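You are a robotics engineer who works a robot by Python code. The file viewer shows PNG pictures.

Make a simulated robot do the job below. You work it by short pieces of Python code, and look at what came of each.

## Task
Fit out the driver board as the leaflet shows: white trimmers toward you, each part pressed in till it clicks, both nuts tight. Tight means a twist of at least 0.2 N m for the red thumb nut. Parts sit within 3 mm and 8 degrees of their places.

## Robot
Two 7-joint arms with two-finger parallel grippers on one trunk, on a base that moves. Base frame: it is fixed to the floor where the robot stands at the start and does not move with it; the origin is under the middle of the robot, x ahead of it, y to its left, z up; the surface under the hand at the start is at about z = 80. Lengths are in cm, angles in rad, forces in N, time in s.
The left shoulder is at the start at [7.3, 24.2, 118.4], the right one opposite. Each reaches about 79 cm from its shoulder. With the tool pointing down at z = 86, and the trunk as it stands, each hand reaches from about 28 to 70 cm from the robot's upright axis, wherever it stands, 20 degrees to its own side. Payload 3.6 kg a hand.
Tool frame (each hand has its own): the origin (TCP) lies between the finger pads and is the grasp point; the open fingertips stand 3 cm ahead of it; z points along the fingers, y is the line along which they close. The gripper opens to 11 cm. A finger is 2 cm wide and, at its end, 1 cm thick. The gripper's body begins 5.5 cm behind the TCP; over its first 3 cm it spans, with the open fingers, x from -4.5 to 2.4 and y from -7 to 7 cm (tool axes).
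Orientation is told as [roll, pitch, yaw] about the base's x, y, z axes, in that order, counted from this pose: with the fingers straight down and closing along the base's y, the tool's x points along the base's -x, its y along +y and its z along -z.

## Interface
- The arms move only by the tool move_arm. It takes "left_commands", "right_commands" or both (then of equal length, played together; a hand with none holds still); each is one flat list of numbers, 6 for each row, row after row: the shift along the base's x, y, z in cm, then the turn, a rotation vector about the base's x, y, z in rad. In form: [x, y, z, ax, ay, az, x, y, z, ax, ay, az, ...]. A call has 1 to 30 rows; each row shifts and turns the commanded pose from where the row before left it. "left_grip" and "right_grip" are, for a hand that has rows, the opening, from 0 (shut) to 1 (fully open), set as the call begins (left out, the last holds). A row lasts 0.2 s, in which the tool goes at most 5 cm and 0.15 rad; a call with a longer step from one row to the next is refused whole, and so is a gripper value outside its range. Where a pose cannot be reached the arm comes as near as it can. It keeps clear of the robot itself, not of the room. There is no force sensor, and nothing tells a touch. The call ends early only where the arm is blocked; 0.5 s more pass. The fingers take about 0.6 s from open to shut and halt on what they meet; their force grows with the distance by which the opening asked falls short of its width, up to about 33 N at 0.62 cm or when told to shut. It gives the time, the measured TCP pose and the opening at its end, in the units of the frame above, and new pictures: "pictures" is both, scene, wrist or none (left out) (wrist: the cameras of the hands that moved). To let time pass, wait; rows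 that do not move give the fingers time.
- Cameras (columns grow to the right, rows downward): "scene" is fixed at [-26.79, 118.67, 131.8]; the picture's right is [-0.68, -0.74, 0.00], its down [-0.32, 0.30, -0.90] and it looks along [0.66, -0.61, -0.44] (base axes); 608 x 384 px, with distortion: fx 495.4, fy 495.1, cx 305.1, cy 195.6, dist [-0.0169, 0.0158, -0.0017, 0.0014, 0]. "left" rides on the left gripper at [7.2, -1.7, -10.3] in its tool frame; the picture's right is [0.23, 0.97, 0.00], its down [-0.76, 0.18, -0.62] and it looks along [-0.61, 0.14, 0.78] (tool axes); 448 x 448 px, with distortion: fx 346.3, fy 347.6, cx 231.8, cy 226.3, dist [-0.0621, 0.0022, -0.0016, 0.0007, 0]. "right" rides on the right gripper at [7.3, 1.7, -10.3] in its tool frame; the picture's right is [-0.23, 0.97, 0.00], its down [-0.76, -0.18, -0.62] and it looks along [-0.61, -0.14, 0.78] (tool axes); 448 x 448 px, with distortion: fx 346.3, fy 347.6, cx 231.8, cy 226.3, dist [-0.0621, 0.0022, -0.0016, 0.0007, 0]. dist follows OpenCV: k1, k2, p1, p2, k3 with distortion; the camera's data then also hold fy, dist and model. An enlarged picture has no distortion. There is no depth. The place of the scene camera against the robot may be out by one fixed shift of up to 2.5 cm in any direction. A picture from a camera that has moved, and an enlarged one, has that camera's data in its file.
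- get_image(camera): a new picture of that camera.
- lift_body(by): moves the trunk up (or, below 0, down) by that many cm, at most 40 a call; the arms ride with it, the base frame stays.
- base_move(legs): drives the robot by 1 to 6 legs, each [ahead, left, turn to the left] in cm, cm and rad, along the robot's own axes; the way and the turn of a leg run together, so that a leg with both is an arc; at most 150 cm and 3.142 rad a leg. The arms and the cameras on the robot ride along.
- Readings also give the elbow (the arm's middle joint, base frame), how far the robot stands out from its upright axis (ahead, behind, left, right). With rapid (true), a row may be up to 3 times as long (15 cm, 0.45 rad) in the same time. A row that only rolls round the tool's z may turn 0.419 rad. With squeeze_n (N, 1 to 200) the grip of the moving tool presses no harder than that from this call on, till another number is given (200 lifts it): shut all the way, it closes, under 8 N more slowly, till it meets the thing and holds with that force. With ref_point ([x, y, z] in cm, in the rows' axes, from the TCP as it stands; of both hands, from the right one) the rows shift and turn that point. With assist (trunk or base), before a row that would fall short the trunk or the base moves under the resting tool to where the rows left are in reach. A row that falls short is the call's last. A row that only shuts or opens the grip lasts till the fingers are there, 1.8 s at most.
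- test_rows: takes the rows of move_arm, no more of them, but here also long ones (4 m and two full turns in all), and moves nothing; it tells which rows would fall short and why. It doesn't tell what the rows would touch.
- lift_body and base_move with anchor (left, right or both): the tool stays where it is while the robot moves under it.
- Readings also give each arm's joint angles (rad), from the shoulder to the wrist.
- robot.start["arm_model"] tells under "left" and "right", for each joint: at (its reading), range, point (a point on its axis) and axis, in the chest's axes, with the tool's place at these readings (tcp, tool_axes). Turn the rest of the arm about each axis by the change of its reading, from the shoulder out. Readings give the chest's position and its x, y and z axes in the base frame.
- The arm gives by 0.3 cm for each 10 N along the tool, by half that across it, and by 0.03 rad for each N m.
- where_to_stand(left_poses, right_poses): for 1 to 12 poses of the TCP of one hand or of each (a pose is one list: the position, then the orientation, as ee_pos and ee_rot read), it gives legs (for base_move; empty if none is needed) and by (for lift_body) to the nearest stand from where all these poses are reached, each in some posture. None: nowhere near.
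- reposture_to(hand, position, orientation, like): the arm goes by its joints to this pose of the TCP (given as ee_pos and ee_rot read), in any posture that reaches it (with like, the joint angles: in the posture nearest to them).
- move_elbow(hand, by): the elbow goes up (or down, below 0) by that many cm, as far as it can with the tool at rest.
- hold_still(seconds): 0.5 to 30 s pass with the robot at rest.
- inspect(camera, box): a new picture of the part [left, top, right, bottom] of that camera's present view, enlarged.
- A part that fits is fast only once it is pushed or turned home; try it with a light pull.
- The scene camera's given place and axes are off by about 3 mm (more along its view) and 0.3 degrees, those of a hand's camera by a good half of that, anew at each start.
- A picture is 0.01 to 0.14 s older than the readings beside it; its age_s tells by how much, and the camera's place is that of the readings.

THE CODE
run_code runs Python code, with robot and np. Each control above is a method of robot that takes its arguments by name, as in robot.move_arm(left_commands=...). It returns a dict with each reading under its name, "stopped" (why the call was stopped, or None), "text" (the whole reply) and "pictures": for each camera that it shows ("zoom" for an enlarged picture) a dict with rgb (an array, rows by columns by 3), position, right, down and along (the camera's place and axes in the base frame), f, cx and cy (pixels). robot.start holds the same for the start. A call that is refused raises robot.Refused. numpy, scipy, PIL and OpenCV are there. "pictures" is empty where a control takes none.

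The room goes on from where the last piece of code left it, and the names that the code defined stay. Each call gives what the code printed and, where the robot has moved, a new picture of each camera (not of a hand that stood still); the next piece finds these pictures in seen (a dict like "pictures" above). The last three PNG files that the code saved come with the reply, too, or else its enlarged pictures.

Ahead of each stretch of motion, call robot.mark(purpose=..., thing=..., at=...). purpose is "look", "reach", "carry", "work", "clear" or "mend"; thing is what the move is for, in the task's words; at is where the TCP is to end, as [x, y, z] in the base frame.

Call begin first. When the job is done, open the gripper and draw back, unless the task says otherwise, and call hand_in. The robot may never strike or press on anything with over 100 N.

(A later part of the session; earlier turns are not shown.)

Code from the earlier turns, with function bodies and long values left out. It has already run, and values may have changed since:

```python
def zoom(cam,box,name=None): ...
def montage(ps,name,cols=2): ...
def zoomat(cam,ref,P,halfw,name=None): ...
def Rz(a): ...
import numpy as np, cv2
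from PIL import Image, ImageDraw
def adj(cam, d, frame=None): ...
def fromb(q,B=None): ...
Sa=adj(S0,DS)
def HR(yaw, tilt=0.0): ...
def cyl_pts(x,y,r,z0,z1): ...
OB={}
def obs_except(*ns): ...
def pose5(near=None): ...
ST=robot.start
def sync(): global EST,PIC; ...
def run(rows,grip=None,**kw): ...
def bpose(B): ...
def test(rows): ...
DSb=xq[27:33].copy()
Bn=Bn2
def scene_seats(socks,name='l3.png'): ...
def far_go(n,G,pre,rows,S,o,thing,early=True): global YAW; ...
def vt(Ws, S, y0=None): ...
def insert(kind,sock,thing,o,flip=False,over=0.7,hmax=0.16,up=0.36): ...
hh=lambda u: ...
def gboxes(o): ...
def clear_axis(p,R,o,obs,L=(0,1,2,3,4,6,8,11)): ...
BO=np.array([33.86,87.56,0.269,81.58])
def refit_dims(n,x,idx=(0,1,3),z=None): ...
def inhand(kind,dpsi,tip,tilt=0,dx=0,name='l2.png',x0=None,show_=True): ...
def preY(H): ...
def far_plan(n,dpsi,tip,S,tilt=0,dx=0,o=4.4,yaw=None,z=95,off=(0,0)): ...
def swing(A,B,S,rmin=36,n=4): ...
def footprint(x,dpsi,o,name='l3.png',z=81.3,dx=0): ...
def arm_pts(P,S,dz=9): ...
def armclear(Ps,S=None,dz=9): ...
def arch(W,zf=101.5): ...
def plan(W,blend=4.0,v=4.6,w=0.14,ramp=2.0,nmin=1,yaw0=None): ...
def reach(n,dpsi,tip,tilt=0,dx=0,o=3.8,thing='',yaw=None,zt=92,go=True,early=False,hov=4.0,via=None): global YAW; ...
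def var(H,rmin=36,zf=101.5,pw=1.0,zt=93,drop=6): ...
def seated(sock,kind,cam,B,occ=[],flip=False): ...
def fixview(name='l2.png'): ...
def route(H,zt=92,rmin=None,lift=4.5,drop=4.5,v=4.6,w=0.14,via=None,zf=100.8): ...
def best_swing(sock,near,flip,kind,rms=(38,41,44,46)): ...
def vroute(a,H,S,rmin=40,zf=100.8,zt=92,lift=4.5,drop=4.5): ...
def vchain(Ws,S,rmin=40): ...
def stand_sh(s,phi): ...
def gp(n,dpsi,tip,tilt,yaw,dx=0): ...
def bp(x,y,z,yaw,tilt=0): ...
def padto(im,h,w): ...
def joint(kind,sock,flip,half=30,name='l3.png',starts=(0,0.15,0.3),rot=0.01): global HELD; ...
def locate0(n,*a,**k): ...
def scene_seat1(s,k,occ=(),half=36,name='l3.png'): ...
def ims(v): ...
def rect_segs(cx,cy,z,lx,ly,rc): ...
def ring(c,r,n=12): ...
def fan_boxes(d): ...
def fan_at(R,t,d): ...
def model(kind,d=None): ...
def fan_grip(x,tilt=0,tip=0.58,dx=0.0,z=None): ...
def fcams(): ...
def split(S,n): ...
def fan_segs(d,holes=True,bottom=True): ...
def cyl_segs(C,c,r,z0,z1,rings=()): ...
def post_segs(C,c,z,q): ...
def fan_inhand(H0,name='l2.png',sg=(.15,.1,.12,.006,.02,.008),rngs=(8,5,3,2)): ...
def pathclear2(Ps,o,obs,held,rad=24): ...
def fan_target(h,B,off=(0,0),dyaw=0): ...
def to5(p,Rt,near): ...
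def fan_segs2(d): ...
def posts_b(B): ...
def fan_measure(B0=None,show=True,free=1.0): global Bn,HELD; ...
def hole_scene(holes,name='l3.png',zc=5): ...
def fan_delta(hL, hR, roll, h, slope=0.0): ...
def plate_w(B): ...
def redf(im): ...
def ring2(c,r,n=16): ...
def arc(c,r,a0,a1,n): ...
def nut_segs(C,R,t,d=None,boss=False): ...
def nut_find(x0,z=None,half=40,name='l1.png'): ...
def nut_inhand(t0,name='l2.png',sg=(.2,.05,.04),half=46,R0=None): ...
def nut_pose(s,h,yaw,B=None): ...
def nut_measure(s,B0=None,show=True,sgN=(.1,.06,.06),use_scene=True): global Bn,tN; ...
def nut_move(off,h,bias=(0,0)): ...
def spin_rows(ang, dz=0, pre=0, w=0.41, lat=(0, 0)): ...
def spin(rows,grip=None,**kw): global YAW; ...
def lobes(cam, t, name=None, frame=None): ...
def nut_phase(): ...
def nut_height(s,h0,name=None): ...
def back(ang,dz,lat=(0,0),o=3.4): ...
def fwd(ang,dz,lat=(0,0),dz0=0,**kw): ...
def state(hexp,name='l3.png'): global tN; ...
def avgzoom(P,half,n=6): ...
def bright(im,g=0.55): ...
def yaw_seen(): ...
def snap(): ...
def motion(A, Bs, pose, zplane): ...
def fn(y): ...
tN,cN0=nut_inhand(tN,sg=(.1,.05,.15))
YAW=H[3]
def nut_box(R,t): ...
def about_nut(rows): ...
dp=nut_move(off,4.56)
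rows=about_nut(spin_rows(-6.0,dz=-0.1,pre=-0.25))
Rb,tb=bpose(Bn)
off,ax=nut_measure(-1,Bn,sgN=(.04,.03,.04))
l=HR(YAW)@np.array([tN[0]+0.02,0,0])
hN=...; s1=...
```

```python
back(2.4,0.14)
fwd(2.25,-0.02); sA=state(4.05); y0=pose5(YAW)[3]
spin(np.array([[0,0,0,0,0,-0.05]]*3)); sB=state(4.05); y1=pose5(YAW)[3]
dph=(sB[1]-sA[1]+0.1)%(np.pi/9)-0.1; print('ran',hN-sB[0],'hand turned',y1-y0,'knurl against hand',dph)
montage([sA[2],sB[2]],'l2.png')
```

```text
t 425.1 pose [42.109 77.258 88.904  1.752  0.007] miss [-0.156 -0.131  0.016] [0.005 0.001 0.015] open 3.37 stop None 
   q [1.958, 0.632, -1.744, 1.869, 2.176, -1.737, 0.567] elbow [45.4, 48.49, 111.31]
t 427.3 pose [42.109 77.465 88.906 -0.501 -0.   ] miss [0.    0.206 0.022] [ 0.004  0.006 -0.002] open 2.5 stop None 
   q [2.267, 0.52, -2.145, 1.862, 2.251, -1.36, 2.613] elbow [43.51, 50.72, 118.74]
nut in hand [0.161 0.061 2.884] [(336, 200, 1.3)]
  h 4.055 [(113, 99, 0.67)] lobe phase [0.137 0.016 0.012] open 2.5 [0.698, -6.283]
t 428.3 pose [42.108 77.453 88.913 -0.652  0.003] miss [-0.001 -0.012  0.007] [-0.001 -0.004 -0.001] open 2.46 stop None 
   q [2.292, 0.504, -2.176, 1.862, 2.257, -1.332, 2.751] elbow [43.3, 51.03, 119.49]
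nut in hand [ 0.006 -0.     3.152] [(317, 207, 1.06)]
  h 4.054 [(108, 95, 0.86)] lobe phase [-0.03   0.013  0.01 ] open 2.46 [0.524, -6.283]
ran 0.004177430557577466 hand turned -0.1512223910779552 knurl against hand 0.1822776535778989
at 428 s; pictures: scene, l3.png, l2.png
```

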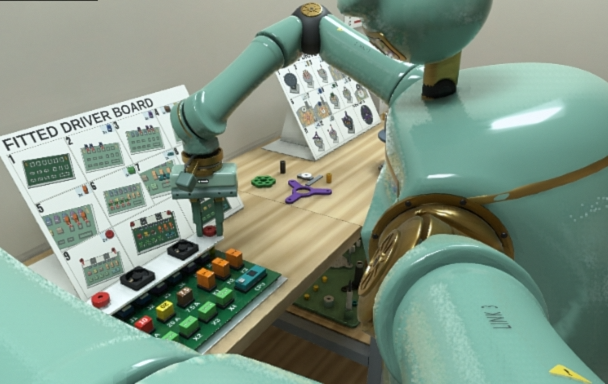

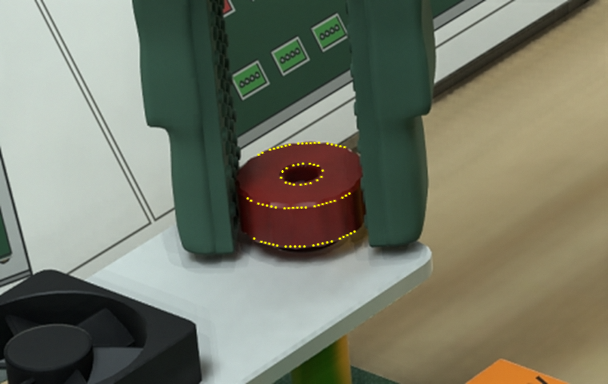

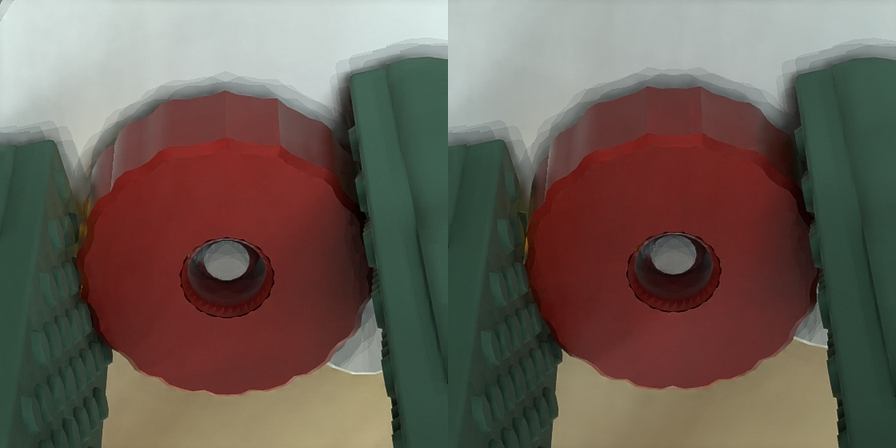

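```python
sync(); A_=snap(); P_=(EST[0].copy(),EST[1].copy()); q0=np.array(ST['right_joint angles']); ya=pose5(YAW)[3]
p=pose5(); robot.mark(purpose='clear',thing='red thumb nut',at=[p[0],p[1],p[2]+5])
run(np.zeros(6),grip=3.8); B_=snap(); print(np.array(ST['right_joint angles'])-q0,pose5(YAW)[3]-ya)
w=motion(A_,B_,P_,BO[3]+1.5); print('spring-back torque N m',-w[2]/0.03)
sC=state(4.05); print('knurl against hand',sC[1]-sB[1])
montage([A_[0],A_[1],A_[2],B_[0],B_[1],B_[2]],'l1.png',3)
```

```text
t 428.9 pose [42.061 77.422 88.878 -0.652  0.003] miss [-0.047 -0.031 -0.036] [-0.  0. -0.] open 3.87 stop None 
   q [2.292, 0.504, -2.176, 1.864, 2.258, -1.333, 2.751] elbow [43.3, 51.03, 119.49]
[ 0.     0.     0.     0.002  0.001 -0.001  0.   ] -0.0001351924051284925
features 167 median residual 0.174 shift [-0.052 -0.059  0.056] turn [0.001, -0.0005, -0.0001]
spring-back torque N m 0.0027644216348582944
nut in hand [-0.143  0.064  3.406] [(433, 381, 1.1)]
  h 4.049 [(164, 148, 0.56)] lobe phase [-0.045  0.014  0.009] open 3.87 [0.524, -6.283]
knurl against hand -0.015355046132881328
at 429 s; pictures: scene, right, l3.png, l1.png
```

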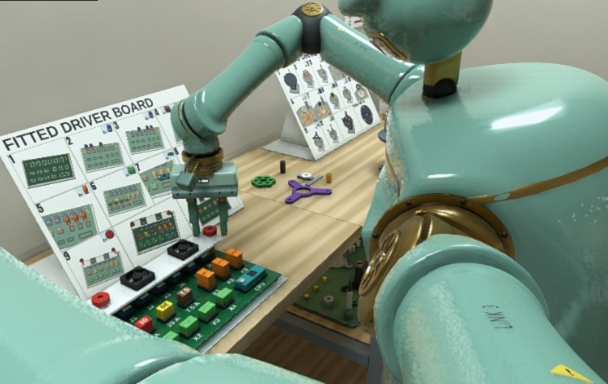

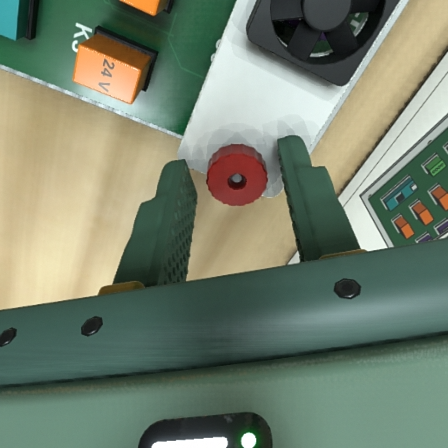

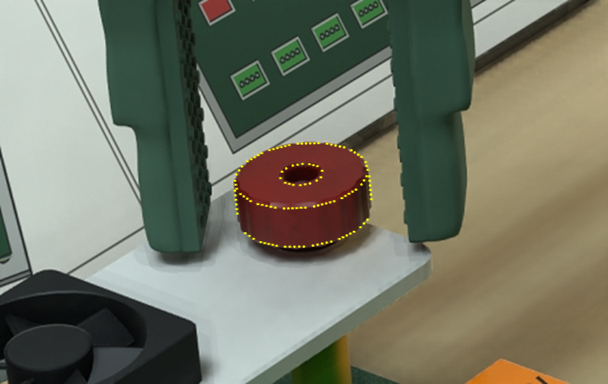

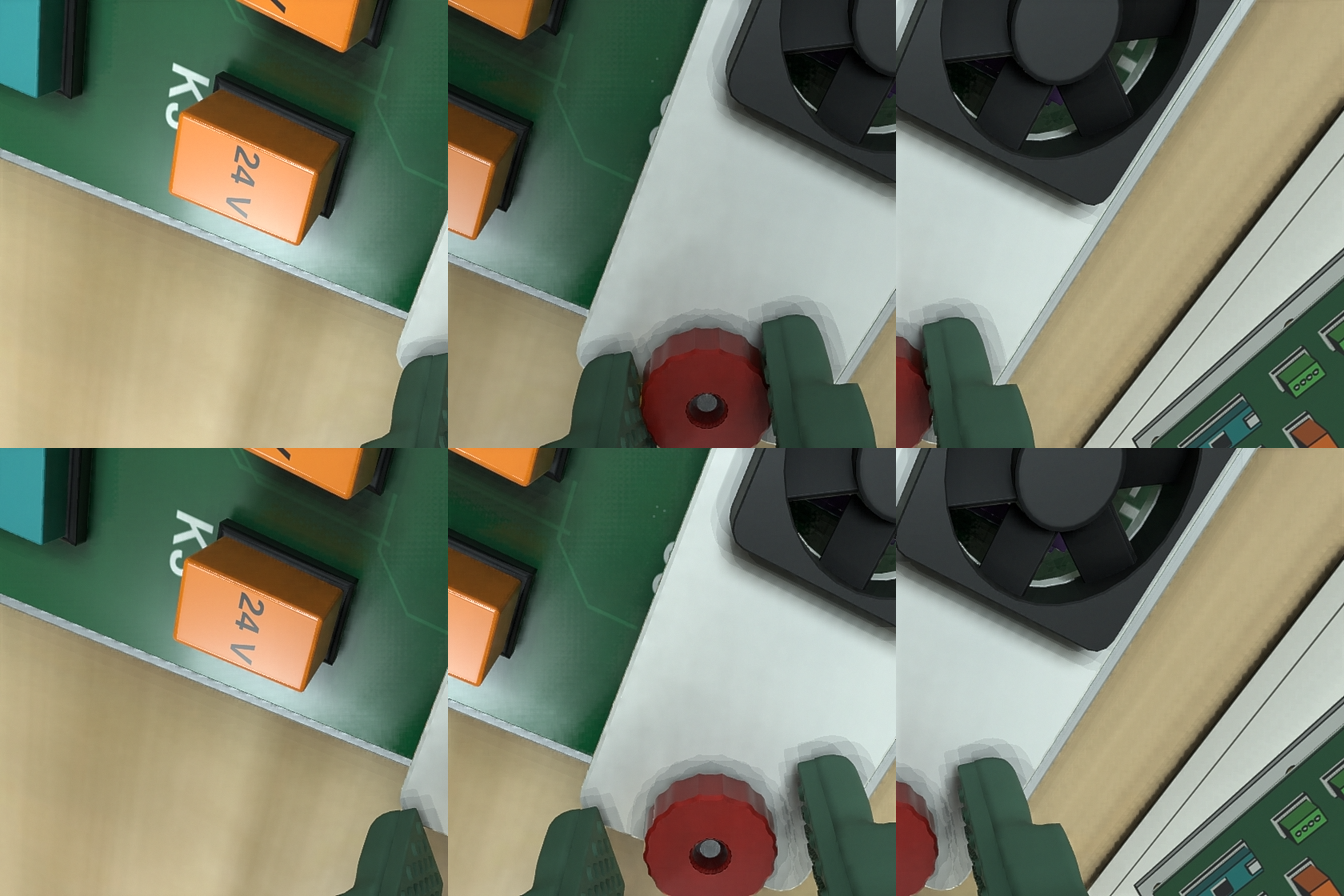

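```python
OB['nutR']=cyl_pts(*fromb([5.3,-11.9,0])[:2],1.3,BO[3]+4.0,BO[3]+5.4)
a=pose5(YAW); A=a.copy(); A[2]+=9; E=np.array([*fromb([-3,-30,0])[:2],102,a[3]+0.9,0])
Ps,rows=plan([A,E],blend=4,v=4,yaw0=YAW); t=test(rows); c=pathclear2(np.vstack([a,Ps]),11,obs_except('plate'),[]); c2=pathclear2(np.vstack([a,Ps]),11,{'plate':OB['plate']},[]); print(E,len(rows),t,c,c2,armclear(Ps))
assert t.startswith('every') and c[0][1][0]>1 and c2[0][1][0]>0.25
robot.mark(purpose='clear',thing='red thumb nut',at=list(E[:3]))
run(rows,grip=11); YAW=E[3]
p=zoom('scene',[70,215,300,360],'l1.png')
a=adj(zoomat('scene',Sa,fromb([5.3,11.9,4.0]),32),DSb); b=adj(zoomat('scene',Sa,fromb([5.3,-11.9,4.0]),32),DSb); montage([a,b],'l2.png')
print(nut_height(1,4.05),nut_height(-1,4.05))
p=zoom('scene',[235,125,395,225],'l3.png')
```

```text
[ 38.941  57.842 102.      0.248   0.   ] 11 every row is in reach [('placed', (2.93, 2, 0.0)), ('nutR', (4.1, 2, 0.7)), ('posts', (4.88, 0, 0.0)), ('leaf1', (5.36, 2, 0.0)), ('nutL', (17.13, 6, 0.0))] [('plate', (1.26, 2, 0.0))] (13.3, 10)
t 431.7 pose [ 38.958  57.935 102.09    0.247  -0.005] miss [0.017 0.093 0.09 ] [-0.     0.005 -0.001] open 11.0 stop None 
   q [2.648, 1.218, -1.997, 2.309, 2.695, -2.039, 2.047] elbow [37.48, 29.26, 117.09]
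(np.float64(4.047674641300137), [(227, 190, 0.71)]) (np.float64(4.0468273977707065), [(164, 147, 0.56)])
at 432 s; pictures: scene, right, l1.png, l2.png, l3.png
```

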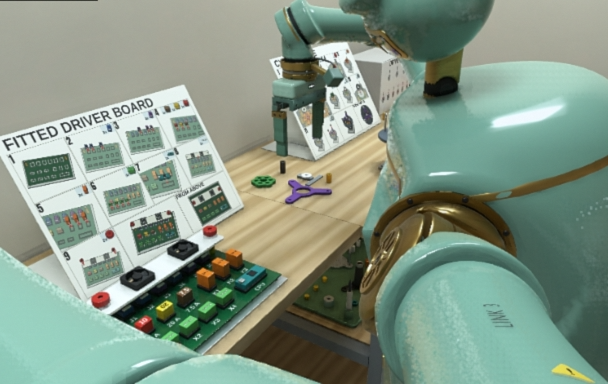

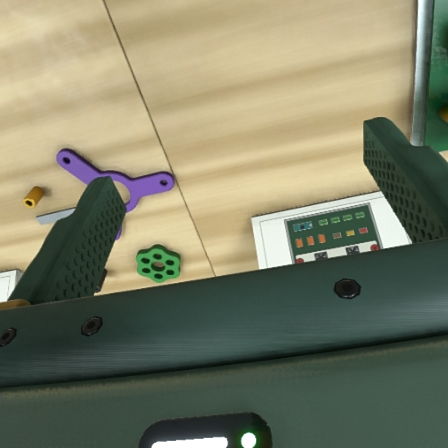

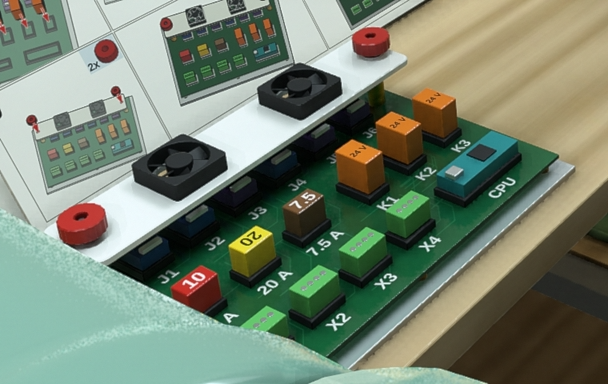

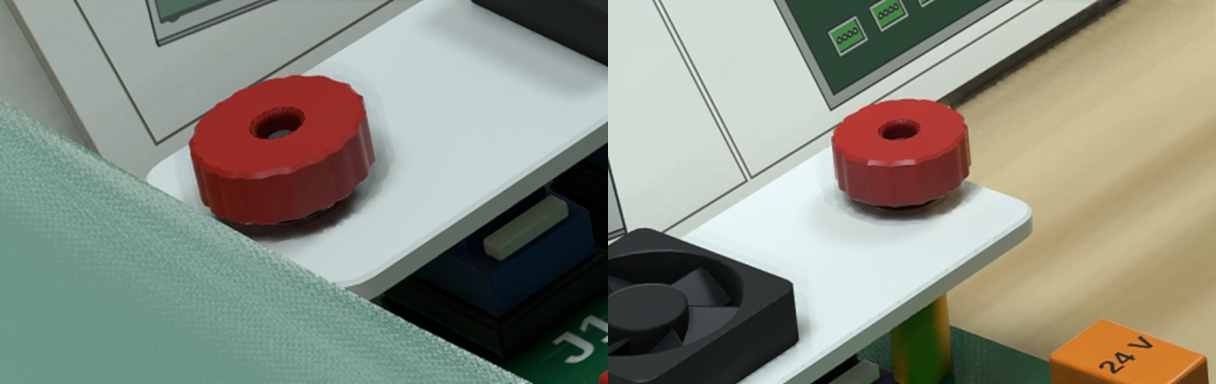

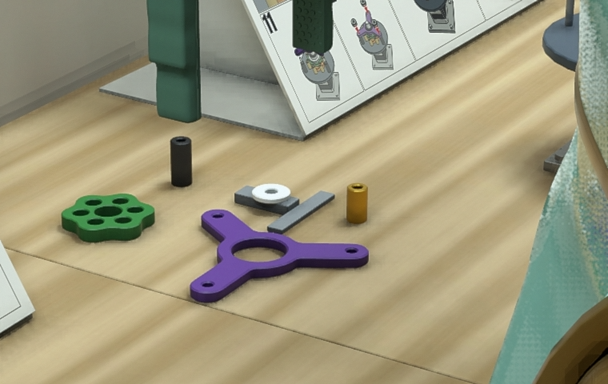

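```python
scene_seats(['F2','F3','K1','K2','K3','X2','X3','X4','CPU'])
ps=[zoom('scene',[110,255,250,330])['rgb'].astype(float) for _ in range(5)]
Image.fromarray(cv2.resize(bright(np.mean(ps,0),0.5),None,fx=2,fy=2,interpolation=cv2.INTER_CUBIC)).save('l1.png')
```

```text
F2 [0.    0.    0.021] [-0.001  0.001 -0.001] [(108, 82, 0.82)]
F3 [0.   0.   0.07] [ 0.  0. -0.] [(105, 94, 0.6)]
K1 [0.    0.    0.092] [-0.001  0.     0.011] [(123, 100, 1.15)]
K2 [-0.    -0.     0.128] [ 0.001 -0.     0.   ] [(117, 90, 0.65)]
K3 [0.    0.    0.022] [-0.     0.001  0.004] [(110, 95, 0.85)]
X2 [0.    0.    0.011] [-0.001  0.     0.001] [(117, 99, 0.67)]
X3 [0.    0.    0.017] [-0.     0.     0.003] [(111, 72, 0.98)]
X4 [0.   0.   0.12] [-0.001  0.    -0.001] [(105, 68, 0.33)]
CPU [0.    0.    0.042] [-0.    -0.     0.001] [(252, 248, 0.32)]
at 432 s; pictures: l3.png, l1.png
```

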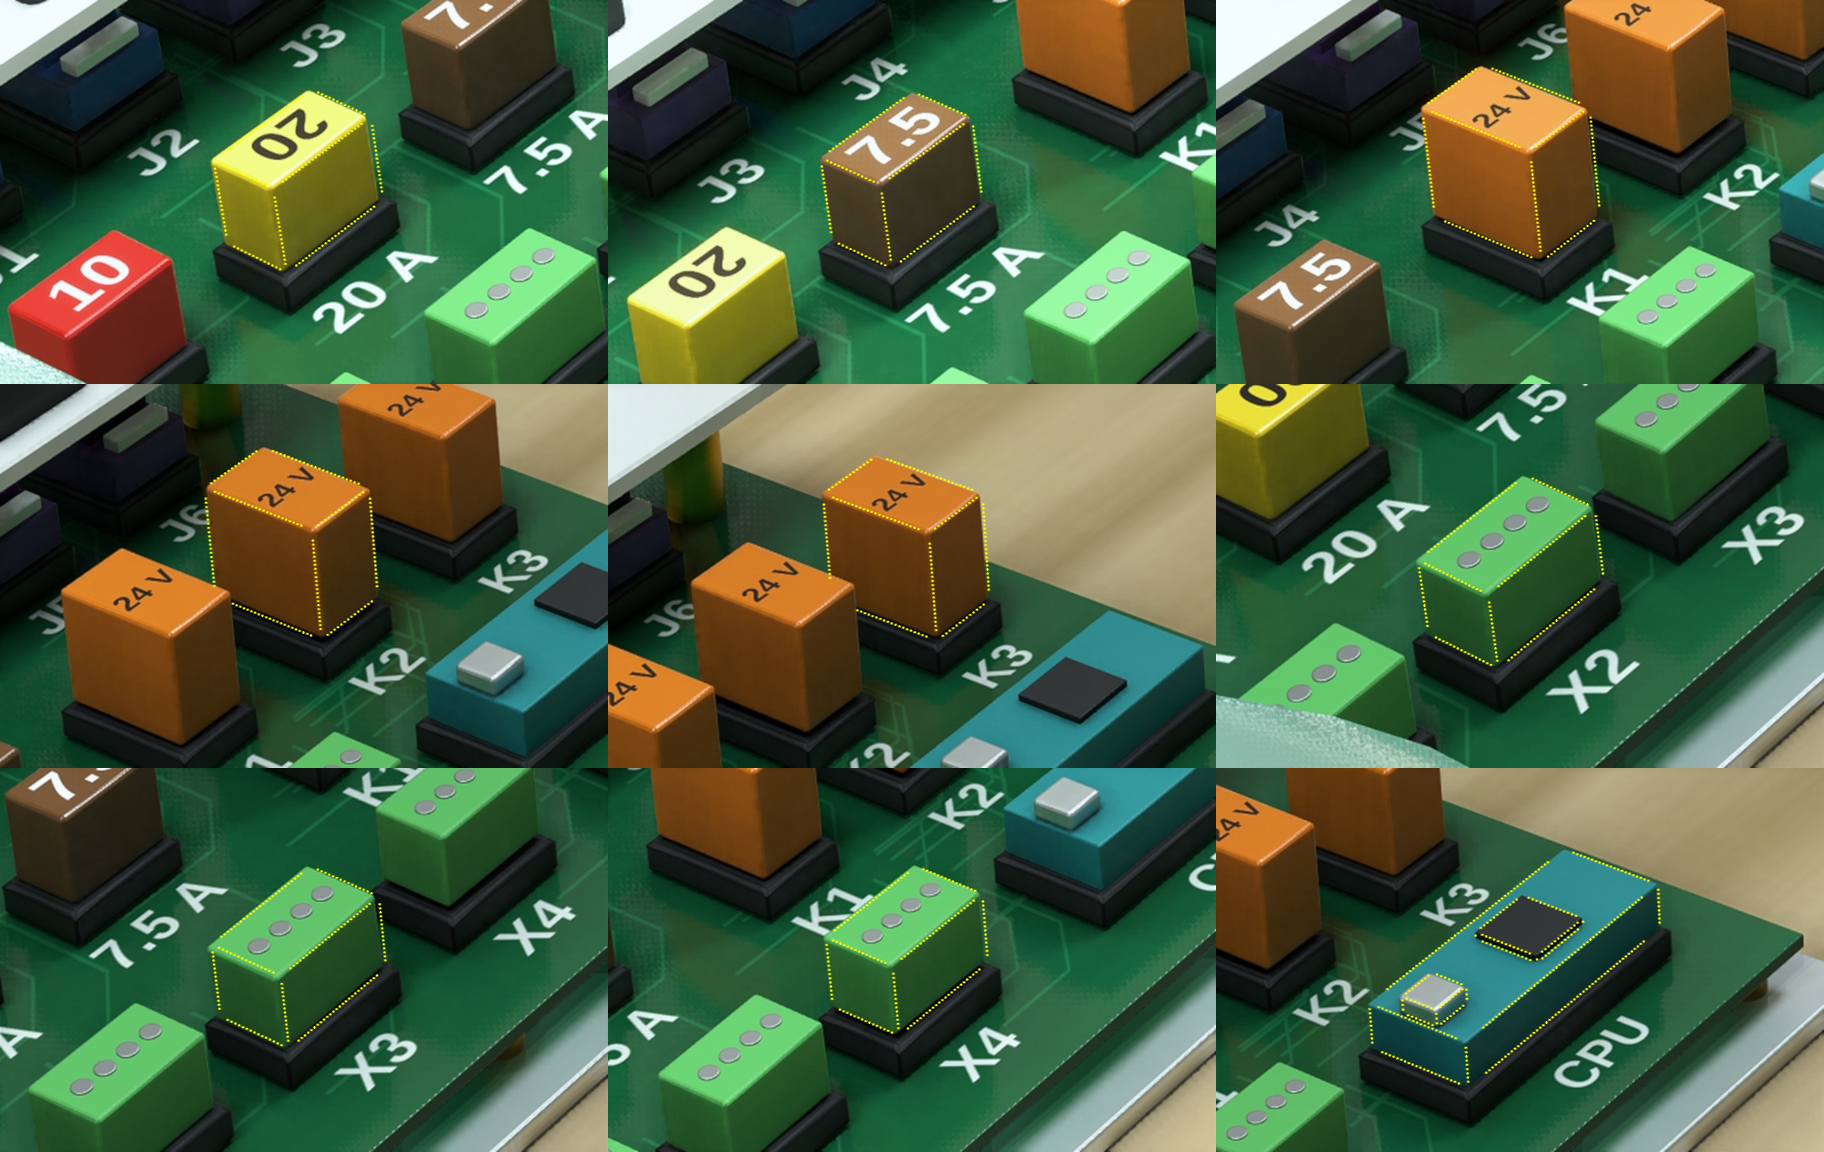

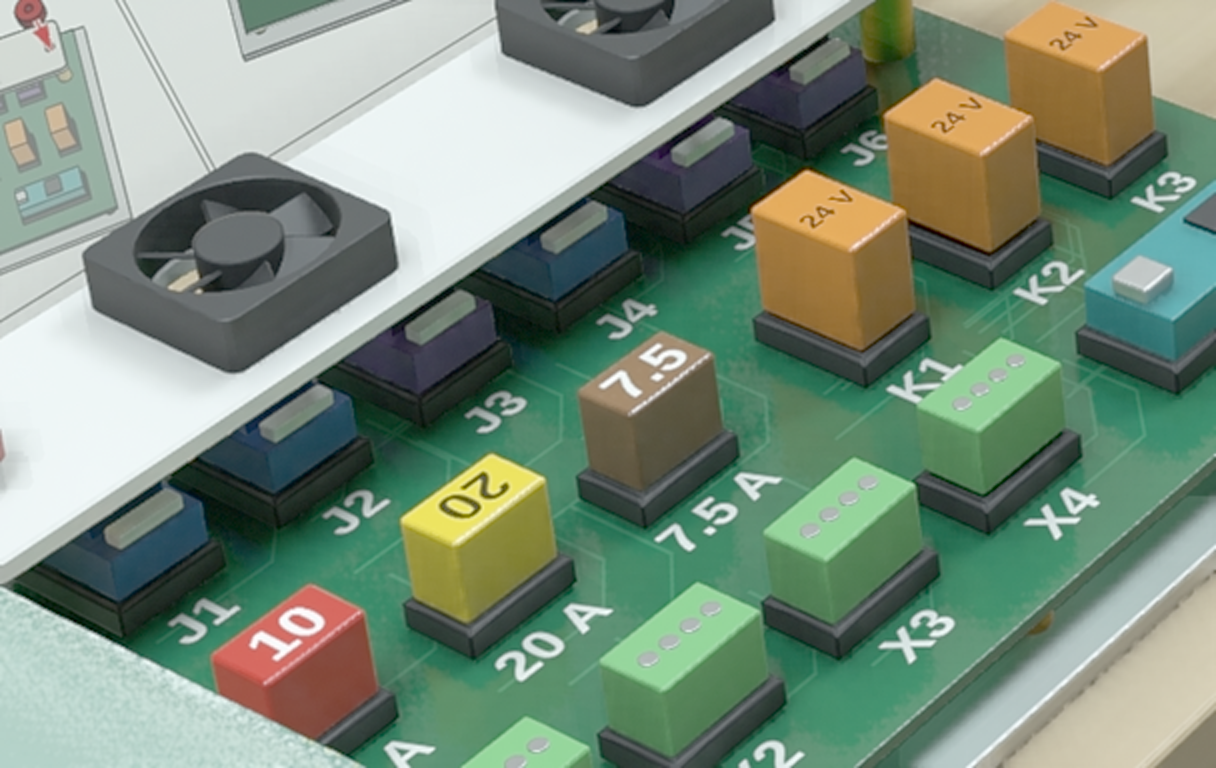

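Request:
hand_in()

```text
Handed in.
```

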